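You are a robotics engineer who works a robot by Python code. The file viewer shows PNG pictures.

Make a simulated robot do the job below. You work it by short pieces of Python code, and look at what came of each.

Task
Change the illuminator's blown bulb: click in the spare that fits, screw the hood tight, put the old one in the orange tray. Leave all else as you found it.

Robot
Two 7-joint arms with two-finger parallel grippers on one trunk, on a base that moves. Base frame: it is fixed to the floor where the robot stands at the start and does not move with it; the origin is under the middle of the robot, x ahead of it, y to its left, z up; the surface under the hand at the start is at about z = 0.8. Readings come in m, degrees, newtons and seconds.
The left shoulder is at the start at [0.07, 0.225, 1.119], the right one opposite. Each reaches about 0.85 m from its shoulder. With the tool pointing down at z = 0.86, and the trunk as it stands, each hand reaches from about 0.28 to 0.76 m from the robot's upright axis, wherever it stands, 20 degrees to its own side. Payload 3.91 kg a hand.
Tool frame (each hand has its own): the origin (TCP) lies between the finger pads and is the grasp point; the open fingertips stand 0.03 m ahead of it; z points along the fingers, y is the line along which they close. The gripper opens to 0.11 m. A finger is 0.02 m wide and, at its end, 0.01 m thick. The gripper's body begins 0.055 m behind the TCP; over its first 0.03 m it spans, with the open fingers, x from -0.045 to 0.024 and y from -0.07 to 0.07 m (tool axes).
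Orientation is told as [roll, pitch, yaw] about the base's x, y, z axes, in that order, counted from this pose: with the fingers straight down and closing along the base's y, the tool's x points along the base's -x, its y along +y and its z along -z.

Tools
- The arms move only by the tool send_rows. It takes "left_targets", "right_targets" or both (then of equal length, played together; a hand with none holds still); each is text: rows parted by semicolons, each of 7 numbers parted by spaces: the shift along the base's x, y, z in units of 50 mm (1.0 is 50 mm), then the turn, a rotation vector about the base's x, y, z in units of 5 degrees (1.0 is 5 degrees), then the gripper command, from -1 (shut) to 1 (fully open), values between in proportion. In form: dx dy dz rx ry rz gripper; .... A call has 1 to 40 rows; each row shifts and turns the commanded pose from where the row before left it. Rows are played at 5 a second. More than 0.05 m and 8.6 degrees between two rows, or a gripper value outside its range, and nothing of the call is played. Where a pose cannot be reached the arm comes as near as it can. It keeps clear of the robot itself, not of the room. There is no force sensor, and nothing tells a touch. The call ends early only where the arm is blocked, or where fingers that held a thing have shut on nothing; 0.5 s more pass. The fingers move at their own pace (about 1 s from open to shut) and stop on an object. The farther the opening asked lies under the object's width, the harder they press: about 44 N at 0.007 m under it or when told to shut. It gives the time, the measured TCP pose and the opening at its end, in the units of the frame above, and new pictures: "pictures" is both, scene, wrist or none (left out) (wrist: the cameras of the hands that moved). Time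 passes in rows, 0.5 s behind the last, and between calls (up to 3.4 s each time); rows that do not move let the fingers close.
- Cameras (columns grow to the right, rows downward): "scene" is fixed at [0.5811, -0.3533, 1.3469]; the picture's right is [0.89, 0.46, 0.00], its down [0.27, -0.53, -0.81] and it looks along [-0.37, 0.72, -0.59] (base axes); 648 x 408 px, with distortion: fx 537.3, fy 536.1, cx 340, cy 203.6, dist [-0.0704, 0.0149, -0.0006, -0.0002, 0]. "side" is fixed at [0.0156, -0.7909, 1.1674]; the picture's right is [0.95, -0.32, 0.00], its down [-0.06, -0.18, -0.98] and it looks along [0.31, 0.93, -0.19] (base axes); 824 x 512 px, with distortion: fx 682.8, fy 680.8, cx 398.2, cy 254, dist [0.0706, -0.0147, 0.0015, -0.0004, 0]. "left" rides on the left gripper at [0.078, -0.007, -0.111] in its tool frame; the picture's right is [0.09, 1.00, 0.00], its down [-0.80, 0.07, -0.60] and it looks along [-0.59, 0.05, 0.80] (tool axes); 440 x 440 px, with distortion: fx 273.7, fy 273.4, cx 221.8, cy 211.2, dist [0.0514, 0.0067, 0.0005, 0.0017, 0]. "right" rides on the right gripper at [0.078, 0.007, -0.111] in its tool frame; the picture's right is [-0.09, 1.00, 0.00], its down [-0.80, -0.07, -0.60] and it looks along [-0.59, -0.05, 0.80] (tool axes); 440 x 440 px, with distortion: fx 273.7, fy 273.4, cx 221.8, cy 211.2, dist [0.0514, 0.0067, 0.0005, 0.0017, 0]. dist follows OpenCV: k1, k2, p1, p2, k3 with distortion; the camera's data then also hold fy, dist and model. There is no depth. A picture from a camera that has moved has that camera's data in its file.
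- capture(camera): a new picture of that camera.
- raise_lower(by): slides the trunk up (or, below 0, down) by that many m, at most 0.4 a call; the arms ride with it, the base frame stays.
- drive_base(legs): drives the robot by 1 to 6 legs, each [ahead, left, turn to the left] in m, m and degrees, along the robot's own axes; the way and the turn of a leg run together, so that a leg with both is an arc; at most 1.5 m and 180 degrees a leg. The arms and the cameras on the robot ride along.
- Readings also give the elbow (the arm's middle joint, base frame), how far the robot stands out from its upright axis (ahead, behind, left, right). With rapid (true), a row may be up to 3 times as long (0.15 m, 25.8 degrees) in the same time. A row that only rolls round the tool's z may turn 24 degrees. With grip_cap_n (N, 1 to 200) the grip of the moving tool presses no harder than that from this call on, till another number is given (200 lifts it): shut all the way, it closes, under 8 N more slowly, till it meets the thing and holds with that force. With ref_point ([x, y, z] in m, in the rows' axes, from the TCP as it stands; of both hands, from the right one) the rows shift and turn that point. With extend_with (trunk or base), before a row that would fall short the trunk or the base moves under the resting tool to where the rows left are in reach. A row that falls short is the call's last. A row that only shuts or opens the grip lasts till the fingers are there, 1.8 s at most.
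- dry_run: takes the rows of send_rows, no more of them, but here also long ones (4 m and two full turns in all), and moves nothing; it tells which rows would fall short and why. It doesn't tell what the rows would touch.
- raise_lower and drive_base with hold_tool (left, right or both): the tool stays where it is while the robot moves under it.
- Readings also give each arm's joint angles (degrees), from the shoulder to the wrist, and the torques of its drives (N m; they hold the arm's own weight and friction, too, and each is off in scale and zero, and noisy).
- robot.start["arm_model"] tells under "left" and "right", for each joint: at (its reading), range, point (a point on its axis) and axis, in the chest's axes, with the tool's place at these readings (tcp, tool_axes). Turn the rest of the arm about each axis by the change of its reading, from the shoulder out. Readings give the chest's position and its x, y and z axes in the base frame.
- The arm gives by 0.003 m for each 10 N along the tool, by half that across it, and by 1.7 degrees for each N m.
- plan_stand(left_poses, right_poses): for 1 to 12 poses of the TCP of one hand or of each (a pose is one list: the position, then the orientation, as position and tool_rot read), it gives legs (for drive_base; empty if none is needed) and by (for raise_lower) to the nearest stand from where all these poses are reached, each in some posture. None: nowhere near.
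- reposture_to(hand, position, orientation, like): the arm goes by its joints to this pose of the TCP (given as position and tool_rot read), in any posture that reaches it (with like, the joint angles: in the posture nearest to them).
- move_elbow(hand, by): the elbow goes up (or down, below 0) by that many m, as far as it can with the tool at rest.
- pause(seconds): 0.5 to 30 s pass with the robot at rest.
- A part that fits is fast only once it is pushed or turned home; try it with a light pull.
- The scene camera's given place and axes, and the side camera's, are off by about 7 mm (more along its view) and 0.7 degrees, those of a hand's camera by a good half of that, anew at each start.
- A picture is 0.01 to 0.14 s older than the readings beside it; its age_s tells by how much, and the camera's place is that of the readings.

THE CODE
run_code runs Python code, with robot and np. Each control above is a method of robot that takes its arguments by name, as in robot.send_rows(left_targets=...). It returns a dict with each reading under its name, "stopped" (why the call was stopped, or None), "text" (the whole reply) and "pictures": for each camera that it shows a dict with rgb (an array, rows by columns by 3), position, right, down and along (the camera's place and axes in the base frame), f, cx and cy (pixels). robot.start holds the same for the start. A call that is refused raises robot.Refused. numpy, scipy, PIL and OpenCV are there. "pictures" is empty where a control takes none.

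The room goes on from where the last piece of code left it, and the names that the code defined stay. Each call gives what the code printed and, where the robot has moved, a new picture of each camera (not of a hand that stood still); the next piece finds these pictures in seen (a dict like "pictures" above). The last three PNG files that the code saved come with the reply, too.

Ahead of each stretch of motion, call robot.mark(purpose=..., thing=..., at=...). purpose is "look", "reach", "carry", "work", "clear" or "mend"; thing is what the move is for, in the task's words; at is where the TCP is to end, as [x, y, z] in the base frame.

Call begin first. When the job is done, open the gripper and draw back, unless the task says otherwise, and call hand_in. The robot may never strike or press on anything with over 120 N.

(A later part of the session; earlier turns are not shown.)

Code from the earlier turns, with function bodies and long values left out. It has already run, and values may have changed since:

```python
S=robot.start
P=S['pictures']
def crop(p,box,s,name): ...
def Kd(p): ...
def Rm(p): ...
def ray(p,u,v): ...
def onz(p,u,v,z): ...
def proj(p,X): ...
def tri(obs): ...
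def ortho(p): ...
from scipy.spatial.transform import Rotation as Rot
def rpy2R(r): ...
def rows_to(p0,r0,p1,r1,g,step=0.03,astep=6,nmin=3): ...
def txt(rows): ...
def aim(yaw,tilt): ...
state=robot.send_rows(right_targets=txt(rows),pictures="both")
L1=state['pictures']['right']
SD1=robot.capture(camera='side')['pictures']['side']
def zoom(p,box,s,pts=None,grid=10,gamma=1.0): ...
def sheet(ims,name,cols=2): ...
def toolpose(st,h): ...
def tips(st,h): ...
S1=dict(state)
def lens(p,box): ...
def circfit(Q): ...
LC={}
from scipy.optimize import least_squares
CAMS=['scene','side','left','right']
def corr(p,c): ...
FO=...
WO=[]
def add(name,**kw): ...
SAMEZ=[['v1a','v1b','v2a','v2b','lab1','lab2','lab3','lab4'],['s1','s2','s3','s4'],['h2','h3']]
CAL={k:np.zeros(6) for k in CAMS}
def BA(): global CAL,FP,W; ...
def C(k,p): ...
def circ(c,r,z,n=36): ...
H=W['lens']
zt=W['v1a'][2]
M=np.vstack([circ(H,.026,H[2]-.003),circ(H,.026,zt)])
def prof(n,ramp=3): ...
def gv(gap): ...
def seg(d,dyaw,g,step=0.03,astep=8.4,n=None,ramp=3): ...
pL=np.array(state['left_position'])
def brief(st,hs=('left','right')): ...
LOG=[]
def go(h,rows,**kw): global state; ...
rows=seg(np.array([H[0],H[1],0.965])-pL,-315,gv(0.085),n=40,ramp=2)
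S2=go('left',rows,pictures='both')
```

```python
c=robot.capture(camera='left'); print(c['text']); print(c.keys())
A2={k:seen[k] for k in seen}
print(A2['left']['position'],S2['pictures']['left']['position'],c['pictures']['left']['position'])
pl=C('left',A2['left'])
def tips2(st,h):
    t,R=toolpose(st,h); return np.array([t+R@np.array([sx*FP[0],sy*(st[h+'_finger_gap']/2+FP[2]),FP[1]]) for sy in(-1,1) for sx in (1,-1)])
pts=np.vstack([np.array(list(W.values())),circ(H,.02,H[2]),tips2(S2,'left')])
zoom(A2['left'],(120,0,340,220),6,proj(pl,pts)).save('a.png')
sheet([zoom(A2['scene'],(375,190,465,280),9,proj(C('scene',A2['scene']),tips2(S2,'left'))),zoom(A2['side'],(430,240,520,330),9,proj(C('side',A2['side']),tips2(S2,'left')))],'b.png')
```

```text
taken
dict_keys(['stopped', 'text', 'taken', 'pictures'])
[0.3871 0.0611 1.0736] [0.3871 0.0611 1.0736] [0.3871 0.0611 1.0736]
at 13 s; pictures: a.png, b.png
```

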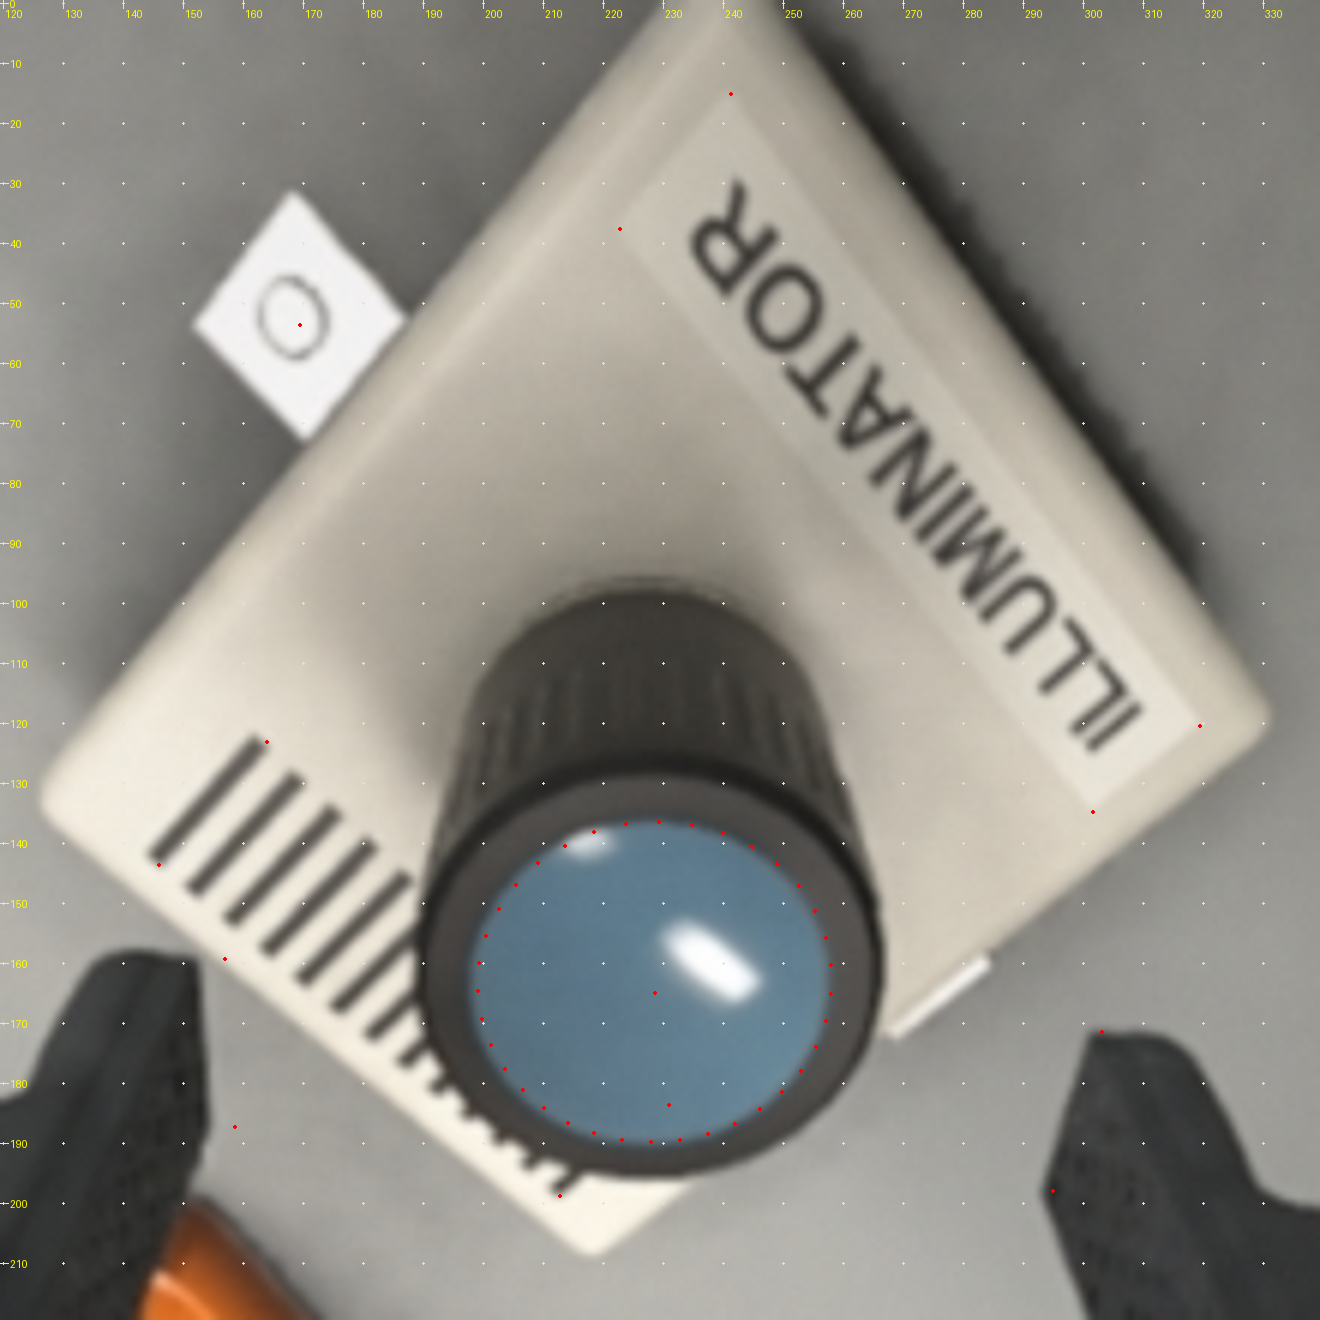

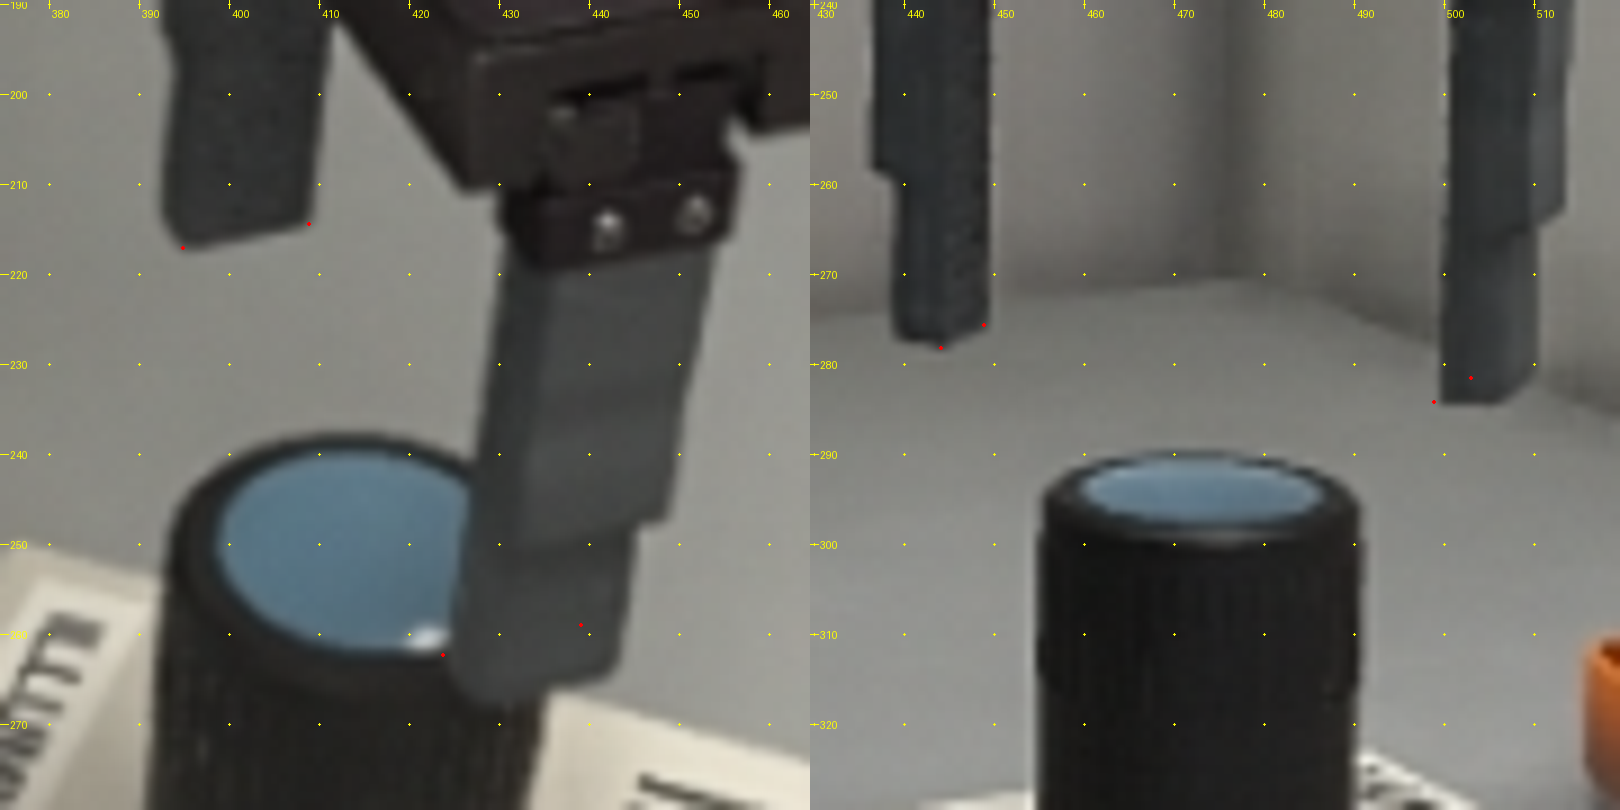

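```python
for st,h,p in [(S,'left',P['left']),(S2,'left',A2['left']),(S,'right',P['right']),(S1,'right',L1)]:
    t,R=toolpose(st,h); print(h,R.T@(p['position']-t),R.T@p['along'],R.T@p['right'])
print(S2['text'])
```

```text
left [ 0.0777 -0.0046 -0.1097] [-0.5925  0.0509  0.804 ] [0.0881 0.9961 0.0019]
left [ 0.0786 -0.007  -0.1117] [-0.5921  0.0525  0.8042] [ 0.0883  0.9961 -0.0001]
right [ 0.0786  0.0059 -0.1107] [-0.5949 -0.052   0.8022] [-0.0889  0.996  -0.0013]
right [ 0.0788  0.0064 -0.1116] [-0.5916 -0.0518  0.8046] [-0.0881  0.9961 -0.0006]
t: 12.9
left_position: [0.4377, 0.1222, 0.9622]
left_tool_rot: [0.1, -0.2, 45.2]
left_finger_gap: 0.0848
left_joint angles: [-56.8, 146.7, 71.0, 110.6, -80.5, 25.3, -150.0]
left_joint torques: [13.47, 1.67, 9.81, -4.55, 0.13, -0.09, 0.02]
left_elbow: [0.2912, 0.373, 1.2541]
right_position: [0.4196, -0.2213, 1.1112]
right_tool_rot: [0.3, -22.0, -71.9]
right_finger_gap: 0.1102
right_joint angles: [168.0, 18.2, -139.7, 113.2, -78.1, 46.8, -137.9]
right_joint torques: [9.58, -0.26, 2.79, -7.09, -0.45, -0.24, 0.02]
right_elbow: [0.1439, -0.3062, 1.3989]
left joints allow a turn about the tool's z of: [20.0, -320.0]
trunk travel left (down, up): [-0.614, 0.326]
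robot x, y, heading: [-0.0006, -0.0012, -0.3]
stands out: [0.495, 0.265, 0.445, 0.379]
chest position: [0.0038, -0.0008, 1.1186]
chest axes: [[1.0, 0.0, -0.0036], [0.0, 1.0, -0.0001], [0.0036, 0.0001, 1.0]]
at 13 s; pictures: none, as the robot has not moved
```

```python
def orth(R): U,_,Vt=np.linalg.svd(R); return U@Vt
MNT={}
for h,sg in (('left',1),('right',-1)):
    al=np.array([-0.5925,0.052*sg,0.804]); ri=np.array([0.0883*sg,0.9961,0]); MNT[h]=(np.array([0.0783,-0.0068*sg,-0.111]),orth(np.array([ri,np.cross(al,ri),al])))
def tool_from_cam(h,p):
    R=orth(Rm(p)).T@MNT[h][1]; return np.array(p['position'])-R@MNT[h][0],R
def handcam(h,t,R,c):
    q=dict(P[h]); q['position']=t+R@MNT[h][0]; q['right'],q['down'],q['along']=MNT[h][1]@R.T; return corr(q,c)
POSE={}
def addpose(key,st,h,p):
    t,R=toolpose(st,h); t2,R2=tool_from_cam(h,p); POSE[key]=(h,(t+t2)/2,orth(R+R2),st[h+'_finger_gap']); print(key,'read',t,'cam',t2)
addpose('L0',S,'left',P['left']); addpose('R0',S,'right',P['right']); addpose('R1',S1,'right',L1); addpose('L2',S2,'left',A2['left'])
F2=[]
for k,p,st,h,sx,sy,uv in FO:
    key=('L' if h=='left' else 'R')+('0' if st is S else '1'); F2.append((k if k in('scene','side') else key,key,sx,sy,uv))
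F2+=[('L2','L2',1,-1,(152.5,158.8)),('L2','L2',-1,-1,(154.6,186.8)),('L2','L2',1,1,(301.2,171.5)),('L2','L2',-1,1,(293,198)),
('scene','L2',1,1,(395,217.5)),('scene','L2',-1,1,(409.3,214.5)),('side','L2',1,1,(444,278.3)),('side','L2',-1,1,(449.3,275.8)),('side','L2',1,-1,(499.5,284.5))]
W2=[(n,{'left':'L0','right':'R0'}.get(k,k),uv) for n,k,p,uv in WO]
W2+=[(n,'L2',uv) for n,uv in dict(tab=(168.3,52.4),v1a=(162.8,122.4),v1b=(145.2,143.2),lab1=(319,120.6),lab2=(301.8,134.8),lab3=(241,14.5),lab4=(222.3,37),lens=(227.8,165.1)).items()]
PD={}
def tp(key,D=None):
    h,t,R,g=POSE[key]; d=(PD if D is None else D).get(key,np.zeros(6)); return t+d[:3],Rot.from_rotvec(d[3:]).as_matrix()@R
def view(v,Cc=None,D=None):
    Cc=CAL if Cc is None else Cc
    if v in('scene','side'): return corr(P[v],Cc[v])
    h=POSE[v][0]; return handcam(h,*tp(v,D),Cc[h])
def BA(show=('lens',)):
    global CAL,W,FP,PD
    names=sorted({o[0] for o in W2}); keys=list(POSE); n0=27+6*len(keys)
    X0=[W[n] if n in W else tri([(view(o[1]),*o[2]) for o in W2 if o[0]==n])[0] for n in names]
    def un(x): return {k:x[6*i:6*i+6] for i,k in enumerate(CAMS)},x[24:27],dict(zip(keys,x[27:n0].reshape(-1,6))),dict(zip(names,x[n0:].reshape(-1,3)))
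    def res(x):
        Cc,f,D,Wd=un(x); r=[]
        for k in CAMS:
            s=1 if k in('scene','side') else .6
            r+=list(Cc[k][:3]/(np.array([.005,.005,.01])*s))+list(Cc[k][3:]/(np.radians(.5)*s))
        r+=list((f-[.01,.03,0])/[.002,.002,.001])
        for k in keys: r+=list(D[k][:3]/.0007)+list(D[k][3:]/np.radians(.08))
        T={k:tp(k,D) for k in keys}
        for v in ['scene','side']+keys:
            X=[T[k][0]+T[k][1]@np.array([sx*f[0],sy*(POSE[k][3]/2+f[2]),f[1]]) for vv,k,sx,sy,uv in F2 if vv==v]+[Wd[n] for n,vv,uv in W2 if vv==v]
            U=[o[4] for o in F2 if o[0]==v]+[o[2] for o in W2 if o[1]==v]
            if X: r+=list(((proj(view(v,Cc,D),np.array(X))-np.array(U))/.4).ravel())
        for g in SAMEZ:
            z=np.array([Wd[n][2] for n in g]); r+=list((z-z.mean())/.0003)
        return np.array(r)
    s=least_squares(res,np.r_[np.zeros(24),.01,.03,0,np.zeros(6*len(keys)),np.ravel(X0)],x_scale=.001,loss='soft_l1',f_scale=2)
    CAL,FP,PD,W=un(s.x); sd=un(np.sqrt(np.diag(np.linalg.inv(s.jac.T@s.jac))))[3]
    print('rms',np.sqrt(np.mean(s.fun**2)),'max',np.abs(s.fun).max(),'finger',FP)
    for k in CAMS: print(k,(CAL[k][:3]*1e3).round(1),np.degrees(CAL[k][3:]).round(2))
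    for k in keys: print(k,tp(k)[0],(PD[k][:3]*1e3).round(1))
    for n in show: print(n,W[n].round(4),(sd[n]*1e3).round(1))
BA(('lens','tab','v1a','s1'))
```

```text
L0 read [0.3747 0.3538 1.0207] cam [0.3753 0.3558 1.0194]
R0 read [ 0.3736 -0.028   1.1111] cam [ 0.3736 -0.0289  1.1111]
R1 read [ 0.42   -0.2202  1.1114] cam [ 0.4195 -0.2196  1.1117]
L2 read [0.4377 0.1222 0.9622] cam [0.4375 0.1219 0.9629]
rms 0.46242799220454817 max 1.6807597688470175 finger [0.0096 0.0292 0.0011]
scene [-0.9  1.6 -0.5] [0.43 0.09 0.75]
side [-4.9  0.6  0.2] [-0.15  0.04 -0.02]
left [-2.1 -1.6 -6.8] [0.22 0.15 0.31]
right [  1.4  -1.6 -10.1] [-0.3  -0.02 -0.12]
L0 [0.3745 0.3547 1.0201] [-0.5 -0.1  0.1]
R0 [ 0.3739 -0.0283  1.1114] [0.3 0.1 0.3]
R1 [ 0.4195 -0.2197  1.1113] [-0.3  0.2 -0.2]
L2 [0.4382 0.1218 0.9623] [ 0.6 -0.3 -0.2]
lens [0.4385 0.1241 0.9107] [0.6 0.6 1.8]
tab [0.4444 0.0521 0.8043] [0.7 0.7 1.9]
v1a [0.4776 0.0852 0.8424] [0.7 0.7 1.8]
s1 [ 0.3674 -0.0388  0.8087] [0.8 0.8 1.9]
at 13 s; pictures: none, as the robot has not moved
```

```python
H=W['lens'].copy()
robot.mark(purpose="reach",thing="the hood",at=[float(H[0]),float(H[1]),0.895])
d=np.array([H[0],H[1],0.895])-tp('L2')[0]
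rows=seg(d,0,gv(0.085),step=0.018,ramp=2)+[[0,0,0,0,0,0,-1]]
S3=go('left',rows,pictures='both')
print(tool_from_cam('left',S3['pictures']['left'])[0])
```

```text
t 15.9 stopped None
left [0.438  0.124  0.8968] [0.0, 0.0, 45.2] gap 0.0527
  q [-63.4, 146.6, 66.3, 111.8, -74.1, 17.2, -148.5] 
  tau [13.67, 0.89, 9.54, -3.11, -0.36, 0.02, -0.05] elbow [0.3078, 0.3711, 1.23]
left joints allow a turn about the tool's z of: [20.0, -320.0]
chest position: [0.0042, -0.0011, 1.1189]
[0.4383 0.1256 0.8952]
at 16 s; pictures: scene, left, side
```

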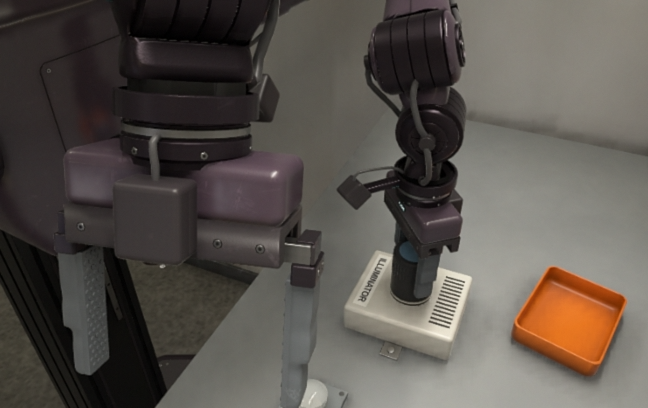

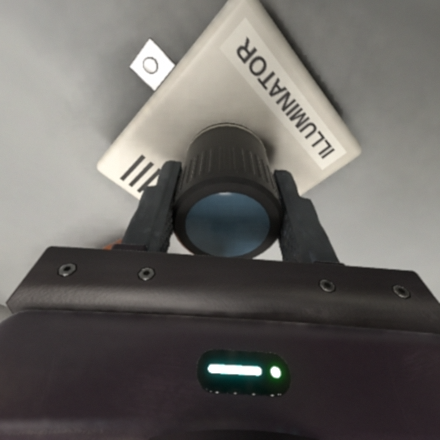

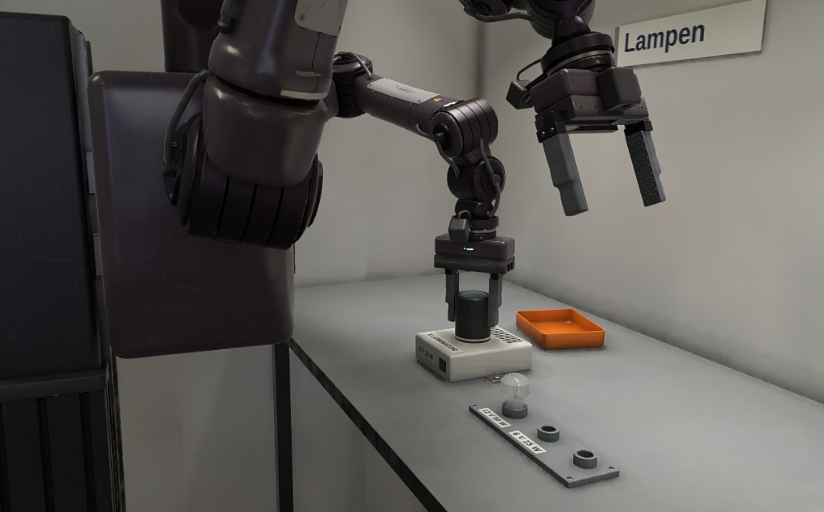

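```python
A3={k:seen[k] for k in seen}
robot.mark(purpose="work",thing="the hood",at=[float(H[0]),float(H[1]),0.898])
rows=seg([0,0,0.003],315,-1,n=40,ramp=2)
S4=go('left',rows,pictures='both')
print(tool_from_cam('left',S4['pictures']['left'])[0])
sd=robot.capture(camera='side')['pictures']['side']
sheet([zoom(A3['side'],(435,270,515,350),9),zoom(sd,(435,270,515,350),9),zoom(A3['left'],(140,100,320,280),4,grid=0,gamma=.6),zoom(S4['pictures']['left'],(140,100,320,280),4,grid=0,gamma=.6)],'a.png')
```

```text
t 24.3 stopped None
left [0.4375 0.1248 0.8982] [0.2, 0.1, 0.2] gap 0.0527
  q [-64.0, 146.5, 67.3, 111.7, -75.0, 16.9, 166.2] 
  tau [16.51, 0.42, 12.66, -6.43, 0.22, -0.67, -0.02] elbow [0.3059, 0.373, 1.2252]
left joints allow a turn about the tool's z of: [330.0, 0.0]
chest position: [0.0038, -0.0007, 1.119]
[0.4377 0.1247 0.8977]
at 24 s; pictures: scene, left, side, a.png
```

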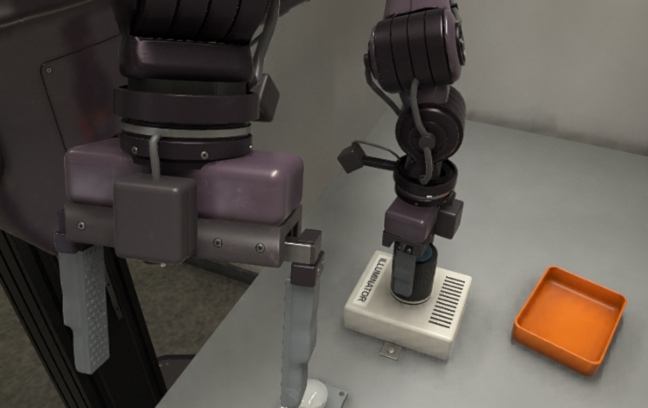

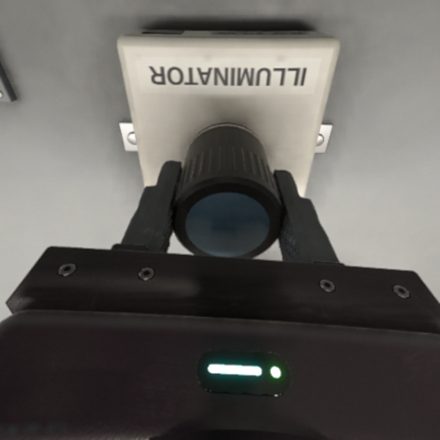

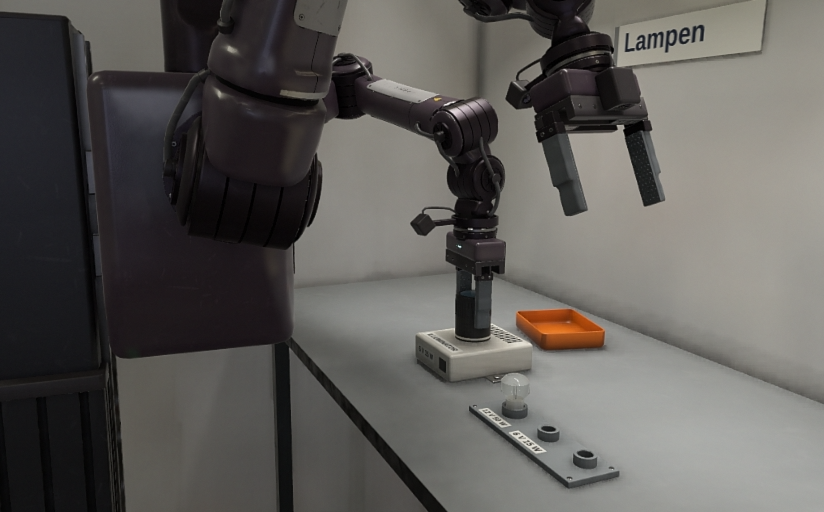

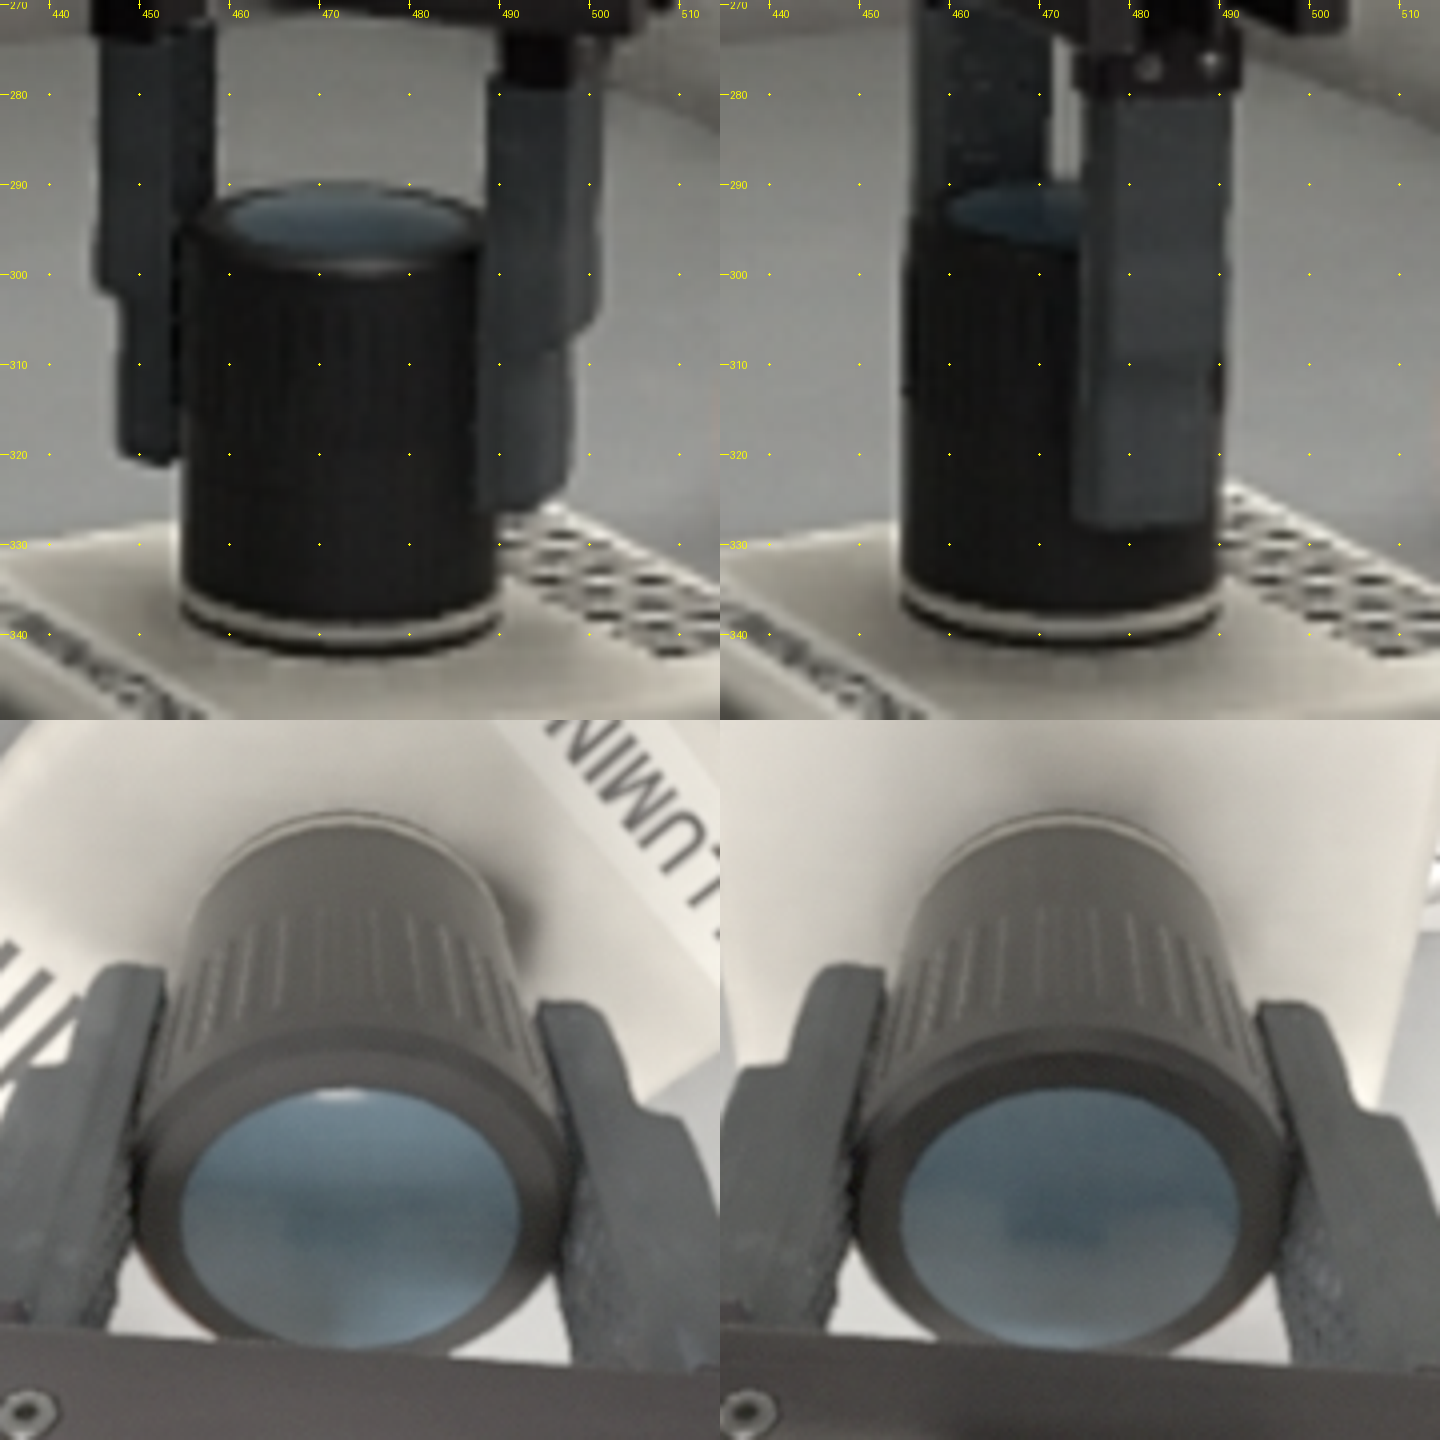

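```python
A4={k:seen[k] for k in seen}
def jac(st,h):
    m=S['arm_model'][h]; pts=np.array(m['point']);ax=np.array(m['axis']);tcp=np.array(m['tcp']);dq=np.radians(np.array(st[h+'_joint angles'])-m['at'])
    for i in range(7):
        R=Rot.from_rotvec(ax[i]/np.linalg.norm(ax[i])*dq[i]).as_matrix()
        pts[i+1:]=(pts[i+1:]-pts[i])@R.T+pts[i]; ax[i+1:]=ax[i+1:]@R.T; tcp=R@(tcp-pts[i])+pts[i]
    return np.c_[np.cross(ax,tcp-pts),ax]
def force(a,b,h):
    J=jac(b,h); dt=np.array(b[h+'_joint torques'])-a[h+'_joint torques']; w=1/np.array([1,1,1,1,.3,.3,.2])
    F=np.linalg.lstsq(J[:,:3]*w[:,None],dt*w,rcond=None)[0]; print('force by arm',F.round(1),'resid',(dt-J[:,:3]@F).round(2)); return F
force(S3,S4,'left'); print(jac(S4,'left').round(2))
def ring(p,cols=(468,478),rows=(325,348)):
    a=np.asarray(p['rgb']).astype(float)[rows[0]:rows[1],cols[0]:cols[1]].mean((1,2)); return a
for p in (P['side'],A3['side'],A4['side']): print(ring(p).round(0))
```

```text
force by arm [ 4.7 -1.4  6.7] resid [-0.65 -0.06  0.45 -1.15 -0.05  0.13  0.03]
[[ 0.22 -0.    0.37  0.   -1.   -0.  ]
 [-0.09 -0.23 -0.04  0.44  0.   -0.9 ]
 [ 0.08 -0.3   0.28 -0.75 -0.55 -0.37]
 [-0.34 -0.05 -0.1   0.22  0.32 -0.92]
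 [ 0.06 -0.25 -0.   -0.93 -0.23 -0.3 ]
 [-0.18 -0.05 -0.   -0.24  0.97  0.  ]
 [ 0.   -0.    0.   -0.01 -0.    1.  ]]
[ 32.  33.  34.  33.  33.  33.  32.  32.  32.  32.  32.  31.  29.  28.
  80. 131.  65.  24. 114. 152. 154. 159. 166.]
[ 28.  29.  29.  29.  29.  29.  29.  28.  28.  28.  28.  27.  25.  25.
  73. 117.  57.  20.  99. 130. 131. 135. 140.]
[ 31.  32.  31.  26.  24.  24.  24.  24.  25.  24.  25.  24.  22.  64.
 116.  74.  22.  67.  96. 103. 105. 112. 124.]
at 24 s; pictures: none, as the robot has not moved
```

```python
robot.mark(purpose="work",thing="the hood",at=[float(H[0]),float(H[1]),0.902])
g=gv(0.072)
rows=[[0,0,0,0,0,0,g]]+seg([0,0,0],-315,g,astep=21,ramp=2)+[[0,0,0,0,0,0,g],[0,0,0,0,0,0,-1]]
S5=go('left',rows,pictures='wrist')
sd5=robot.capture(camera='side')['pictures']['side']
if S5['stopped'] is None and abs(S5['left_finger_gap']-0.0527)<0.002:
    S6=go('left',seg([0,0,0.004],315,-1,n=40,ramp=2),pictures='both')
    sd6=robot.capture(camera='side')['pictures']['side']
    force(S5,S6,'left')
    for p in (P['side'],sd5,sd6): print(ring(p).round(0))
    sheet([zoom(sd5,(435,270,515,350),9),zoom(sd6,(435,270,515,350),9)],'a.png')
```

```text
t 30.3 stopped None
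left [0.4388 0.1247 0.9004] [0.2, 0.1, 45.0] gap 0.0532
  q [-63.3, 146.6, 66.9, 111.4, -74.8, 17.8, -149.1] 
  tau [13.31, 1.87, 9.71, -3.74, 0.33, -0.09, -0.03] elbow [0.3037, 0.3765, 1.2288]
left joints allow a turn about the tool's z of: [20.0, -320.0]
chest position: [0.0035, -0.0006, 1.1191]
t 38.6 stopped None
left [0.4394 0.1238 0.9008] [0.2, 0.1, -0.2] gap 0.0532
  q [-63.8, 146.4, 68.0, 111.4, -75.8, 17.5, 165.6] 
  tau [15.01, 1.38, 11.57, -4.55, -0.03, -0.05, -0.01] elbow [0.3083, 0.3751, 1.2292]
left joints allow a turn about the tool's z of: [330.0, 0.0]
chest position: [0.0042, -0.0006, 1.1188]
force by arm [-0.5  1.1  6.2] resid [-0.47  0.    0.5  -0.32 -0.05  0.01  0.02]
[ 32.  33.  34.  33.  33.  33.  32.  32.  32.  32.  32.  31.  29.  28.
  80. 131.  65.  24. 114. 152. 154. 159. 166.]
[ 30.  30.  29.  30.  29.  29.  29.  28.  28.  28.  27.  26.  23.  63.
 121.  78.  24.  78. 110. 116. 119. 129. 140.]
[ 28.  24.  25.  25.  25.  25.  26.  26.  26.  26.  25.  23.  58. 124.
  96.  28.  36.  82. 100. 108. 109. 117. 126.]
at 39 s; pictures: scene, left, side, a.png
```

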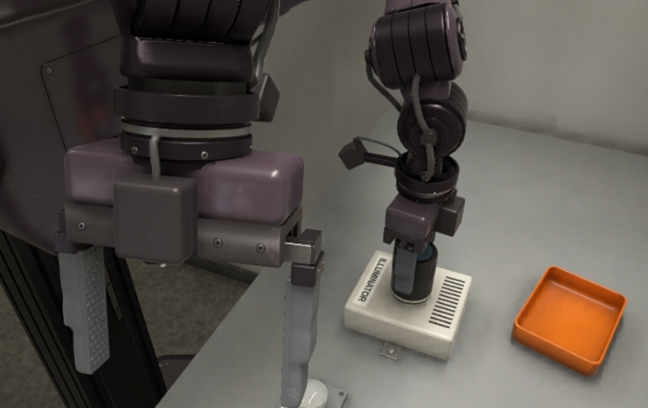

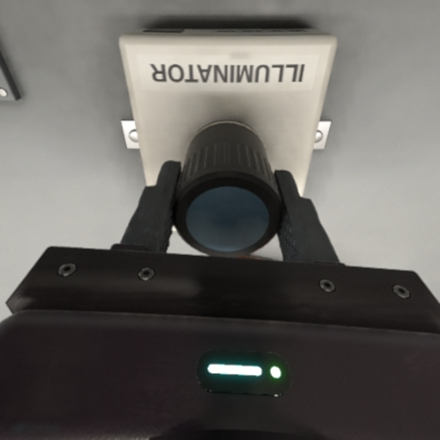

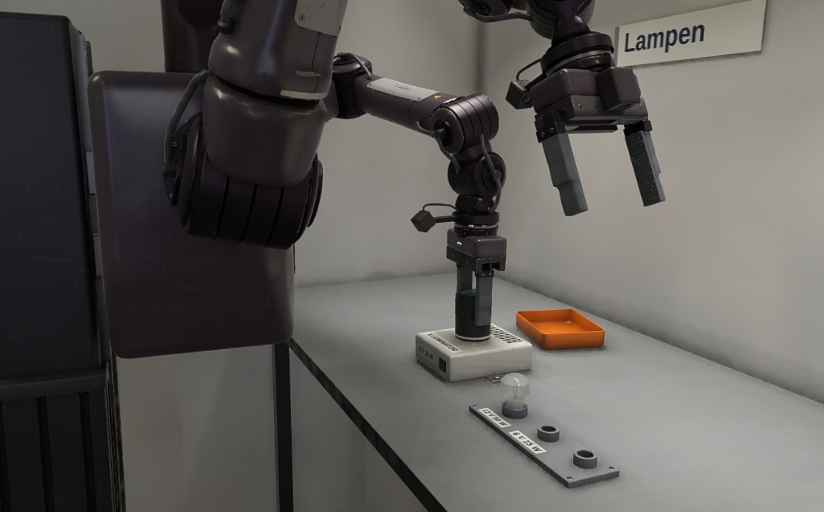

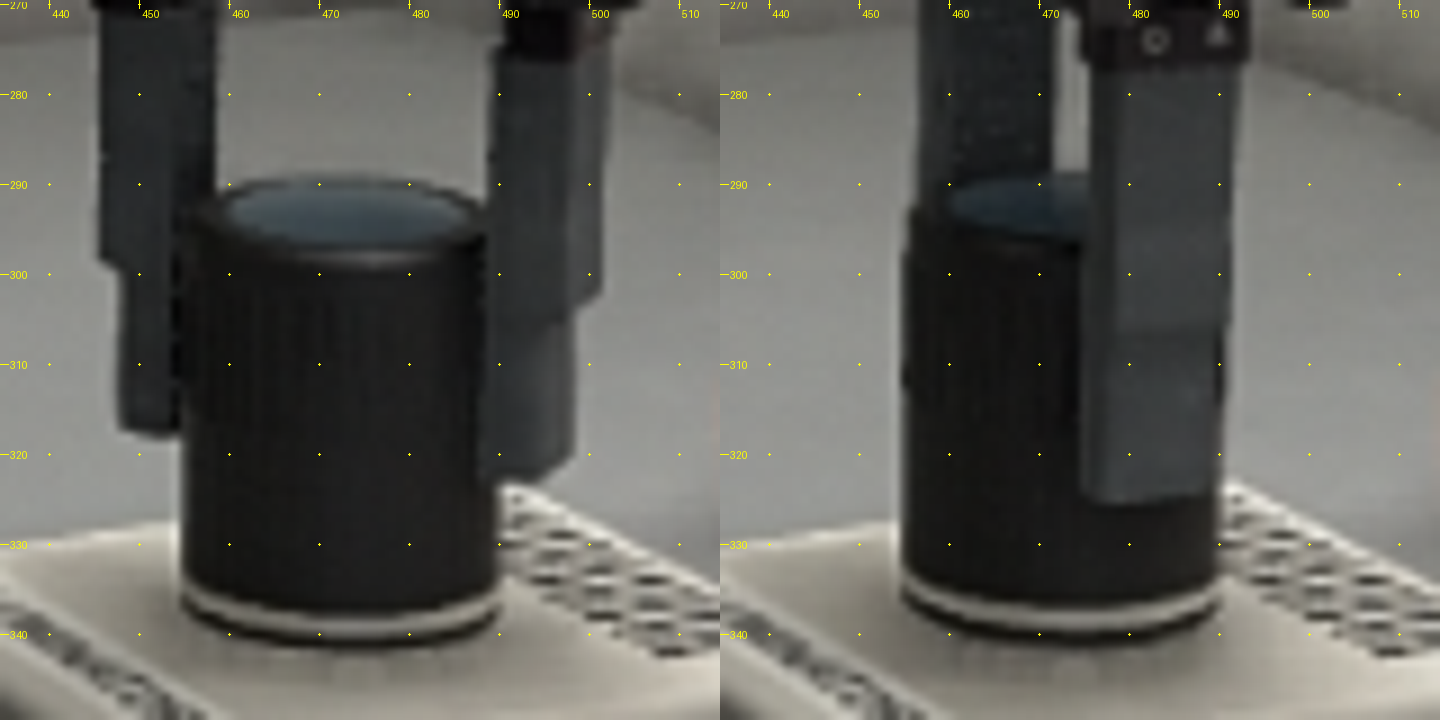

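```python
A6={k:seen[k] for k in seen}
def ringpos(p):
    a=ring(p,rows=(318,348)); 
    k=next(i for i in range(1,len(a)-1) if a[i]>70 and a[i]>=a[i+1]); w=a[k-2:k+3]-a[k-2:k+3].min(); return 318+k+(w*np.arange(-2,3)).sum()/w.sum()
robot.mark(purpose="work",thing="the hood",at=[float(H[0]),float(H[1]),0.903])
back=seg([0,0,0],-315,g,astep=21,ramp=2); back[0][2]=-0.002/.05
print(back[0])
rows=[[0,0,0,0,0,0,g]]+back+[[0,0,0,0,0,0,g],[0,0,0,0,0,0,-1]]
S7=go('left',rows,pictures='wrist')
sd7=robot.capture(camera='side')['pictures']['side']
if S7['stopped'] is None and abs(S7['left_finger_gap']-0.0527)<0.002:
    S8=go('left',seg([0,0,0.004],315,-1,n=40,ramp=2),pictures='both')
    sd8=robot.capture(camera='side')['pictures']['side']
    force(S7,S8,'left')
    print([round(ringpos(p),2) for p in (P['side'],sd5,sd6,sd7,sd8)])
    sheet([zoom(sd7,(435,270,515,350),9),zoom(sd8,(435,270,515,350),9)],'a.png')
```

```text
[np.float64(0.0), np.float64(0.0), -0.04, 0, 0, np.float64(-1.6363636363636362), 0.3090909090909091]
t 44.3 stopped None
left [0.4393 0.124  0.9008] [0.2, 0.2, 44.8] gap 0.0527
  q [-62.0, 146.9, 65.7, 111.6, -73.8, 18.6, -148.9] 
  tau [13.91, 1.59, 10.58, -3.98, 0.19, -0.18, -0.07] elbow [0.305, 0.3722, 1.2343]
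left joints allow a turn about the tool's z of: [20.0, -320.0]
chest position: [0.0038, -0.0006, 1.119]
t 52.6 stopped None
left [0.4398 0.1252 0.904 ] [0.2, 0.0, -0.3] gap 0.0527
  q [-62.8, 146.6, 67.0, 111.7, -75.0, 17.9, 165.8] 
  tau [15.44, 0.79, 11.74, -4.7, -0.6, -0.2, -0.06] elbow [0.3067, 0.3726, 1.2327]
left joints allow a turn about the tool's z of: [330.0, 0.0]
chest position: [0.0049, 0.0008, 1.1181]
force by arm [-0.7  2.8  5.7] resid [-0.42  0.04  0.47 -0.24 -0.05 -0.    0.01]
[np.float64(339.88), np.float64(339.09), np.float64(338.23), np.float64(338.22), np.float64(337.4)]
at 53 s; pictures: scene, side, a.png
```

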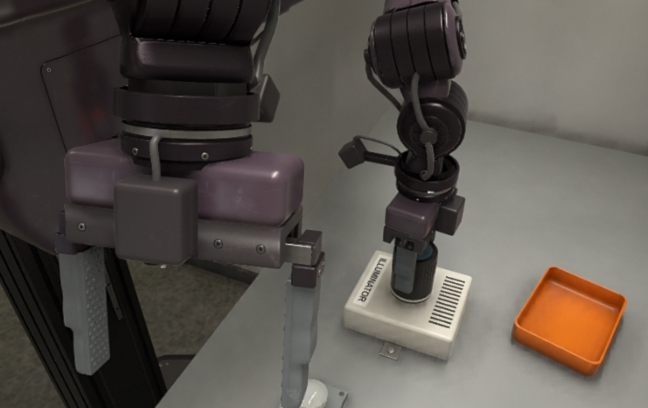

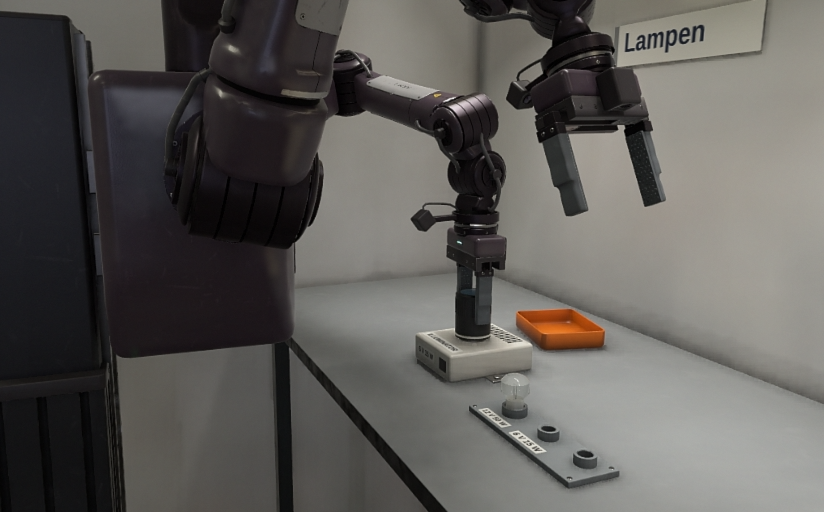

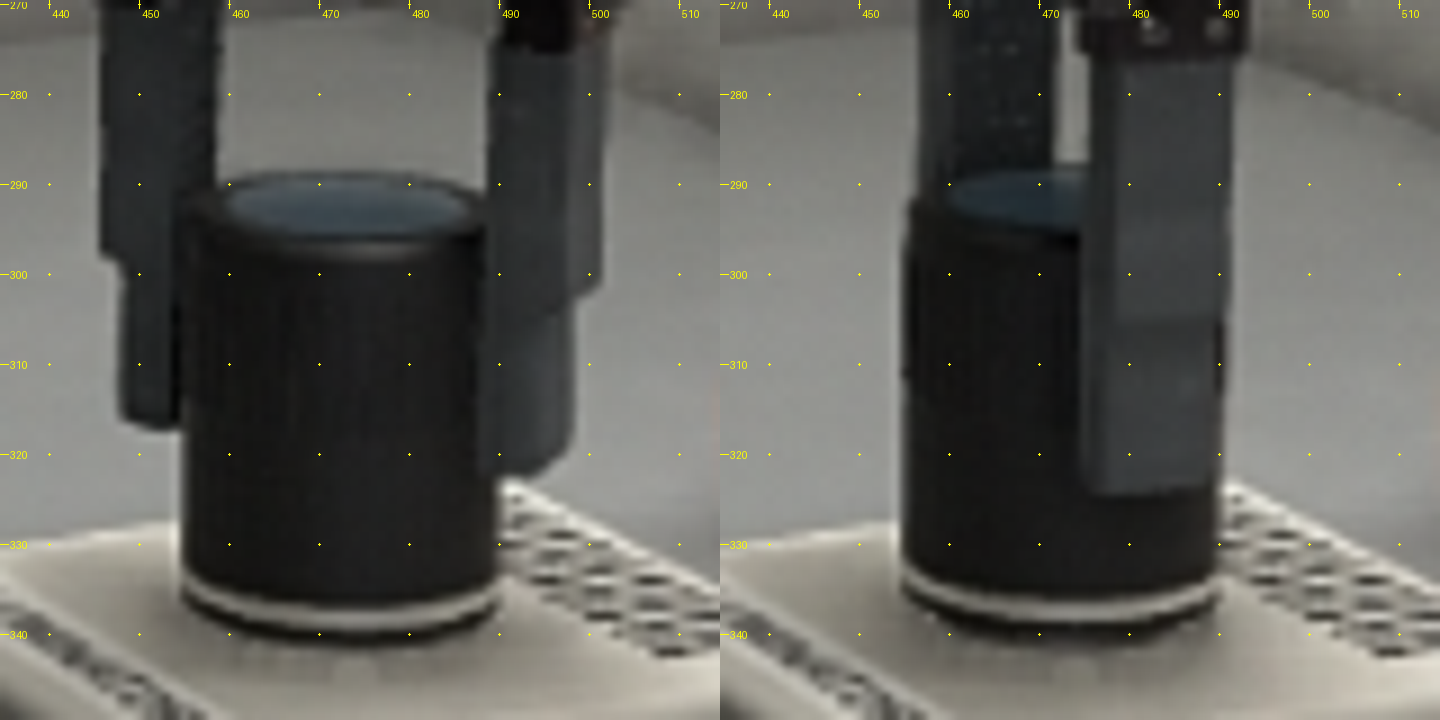

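```python
RP=[ringpos(p) for p in (P['side'],sd5,sd6,sd8)]
def unstroke():
    back=seg([0,0,0],-315,g,astep=21,ramp=2); back[0][2]=-0.0025/.05
    a=go('left',[[0,0,0,0,0,0,g]]+back+[[0,0,0,0,0,0,g],[0,0,0,0,0,0,-1]])
    s0=robot.capture(camera='side')['pictures']['side']
    assert a['stopped'] is None and abs(a['left_finger_gap']-0.0527)<0.002
    fw=seg([0,0,0],315,-1,astep=14,ramp=2); fw[0][2]=0.002/.05; fw[-1][2]=0.002/.05
    b=go('left',fw)
    s1=robot.capture(camera='side')['pictures']['side']
    force(a,b,'left'); RP.append(ringpos(s1)); print(np.round(RP,2),round(ringpos(s0),2))
    sheet([zoom(s0,(435,270,515,350),9),zoom(s1,(435,270,515,350),9)],'a.png')
robot.mark(purpose="work",thing="the hood",at=[float(H[0]),float(H[1]),0.905])
unstroke()
```

```text
t 58.2 stopped None
left [0.4395 0.1253 0.9041] [0.0, 0.0, 44.8] gap 0.0532
  q [-62.3, 146.5, 66.5, 111.9, -74.4, 18.2, -149.0] 
  tau [13.03, 1.35, 8.82, -3.36, -0.21, -0.07, -0.04] elbow [0.3038, 0.3758, 1.2307]
left joints allow a turn about the tool's z of: [20.0, -320.0]
chest position: [0.004, -0.0001, 1.1188]
t 63.6 stopped None
left [0.4384 0.1241 0.9064] [-0.1, 0.1, 0.1] gap 0.0532
  q [-63.0, 146.1, 68.1, 111.6, -75.8, 18.2, 165.9] 
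  tau [13.52, 1.85, 10.4, -3.82, 0.04, -0.04, -0.07] elbow [0.3049, 0.3772, 1.2292]
left joints allow a turn about the tool's z of: [330.0, 0.0]
chest position: [0.0041, 0.0001, 1.1183]
force by arm [ 0.  -1.3  2.5] resid [-0.42  0.32  0.51 -0.26 -0.07 -0.02 -0.03]
[339.88 339.09 338.23 337.4  335.31] 337.39
at 64 s; pictures: scene, left, side, a.png
```

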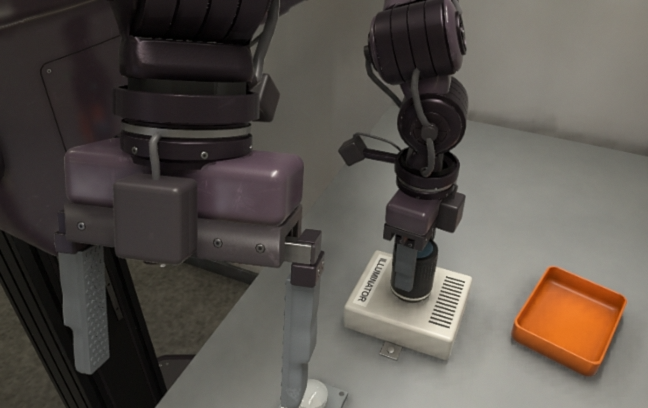

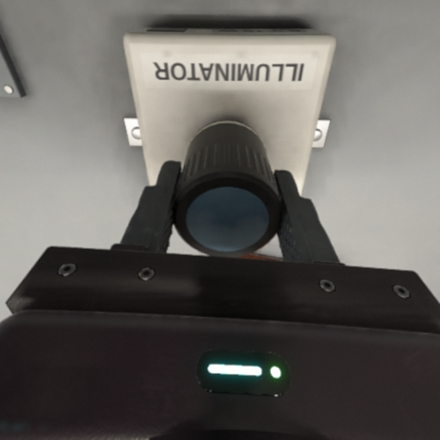

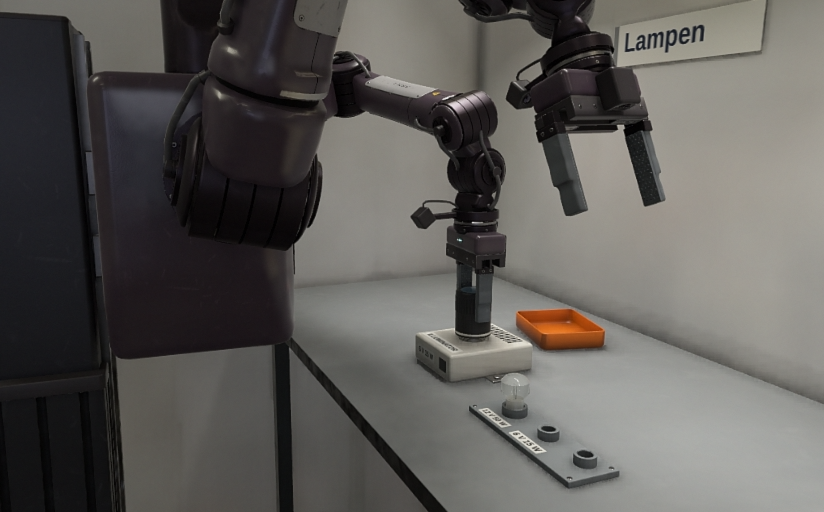

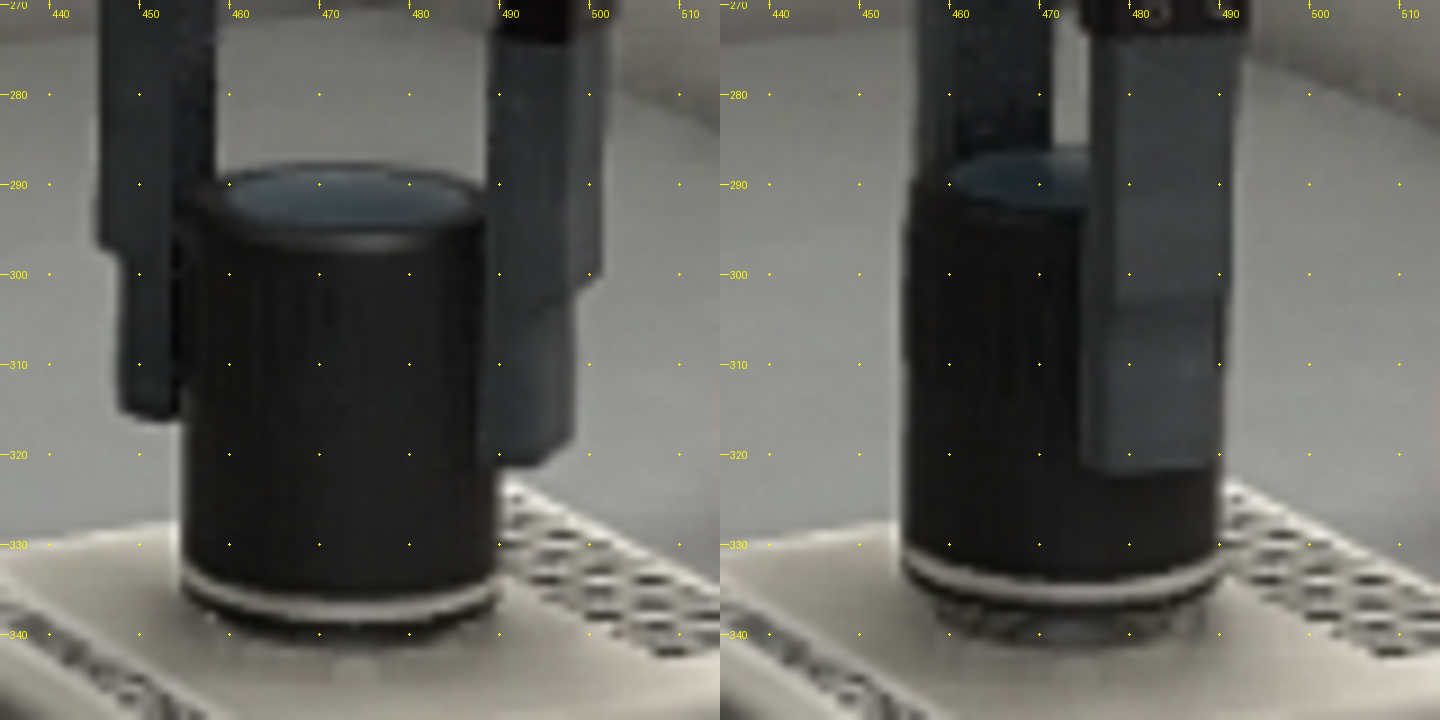

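```python
from scipy.ndimage import gaussian_filter1d
S9=dict(state); A9={k:seen[k] for k in seen}
def cur(h,pic=None):
    t=np.array(state[h+'_position']); pic=pic or robot.capture(camera=h)['pictures'][h]
    return (t+tool_from_cam(h,pic)[0])/2
def path(p0,legs,g,sig=0.7):
    # legs: (point, rows, rotvec deg or None[, grip]); corners are rounded
    rows=[];p=np.array(p0,float);gs=[]
    for L in legs:
        q,n,rv=L[:3]; q=np.array(q,float); rv=np.zeros(3) if rv is None else np.array(rv,float)
        if len(L)>3: g=L[3]
        rows+=[np.r_[(q-p)/n/.05,rv/n/5]]*n; gs+=[g]*n; p=q
    A=np.vstack([np.zeros(6),rows,np.zeros(6)]); gs=[gs[0]]+gs+[gs[-1]]
    B=np.array([np.convolve(A[:,i],[.25,.5,.25],'same') for i in range(6)]).T
    return [list(b)+[k] for b,k in zip(B,gs)]
p=cur('left'); print(p)
HP=np.array([0.55,0.0]); zset=0.8018+0.0566
robot.mark(purpose="carry",thing="the hood",at=[0.55,0.0,zset])
rows=path(p,[(p+[0,0,.012],3,None),(p+[0,0,.078],5,None),([*HP,p[2]+.07],7,None),([*HP,zset+.015],5,None),([*HP,zset],4,None)],-1)
S10=go('left',rows,pictures='both')
print(cur('left'))
sd=robot.capture(camera='side')['pictures']['side']
uv=proj(view('side'),[*HP,0.83])[0].astype(int)
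zoom(sd,(uv[0]-50,uv[1]-50,uv[0]+50,uv[1]+50),8,proj(view('side'),circ(HP,.0265,.8018))).save('a.png')
sheet([zoom(S10['pictures']['scene'],(370,230,450,320),10),zoom(sd,(435,275,515,365),10)],'b.png')
```

```text
[0.4383 0.1245 0.9072]
t 66.2 stopped None
left [0.441  0.1209 0.979 ] [-0.1, 0.1, -0.1] gap 0.0532
  q [-56.7, 146.7, 73.7, 108.6, -83.8, 26.8, 162.7] 
  tau [14.21, 1.11, 10.03, -4.74, 0.03, -0.04, 0.02] elbow [0.2917, 0.3722, 1.2577]
left hand out of reach, approached as far as the arm can: row 10 (row 10: joint 2, 5 at its end (1 is at the shoulder); short by 0.02 m and 0.0 degrees)
left joints allow a turn about the tool's z of: [330.0, -10.0]
chest position: [0.0039, 0.0001, 1.1169]
[0.4417 0.1221 0.9794]
at 66 s; pictures: scene, left, side, a.png, b.png
```

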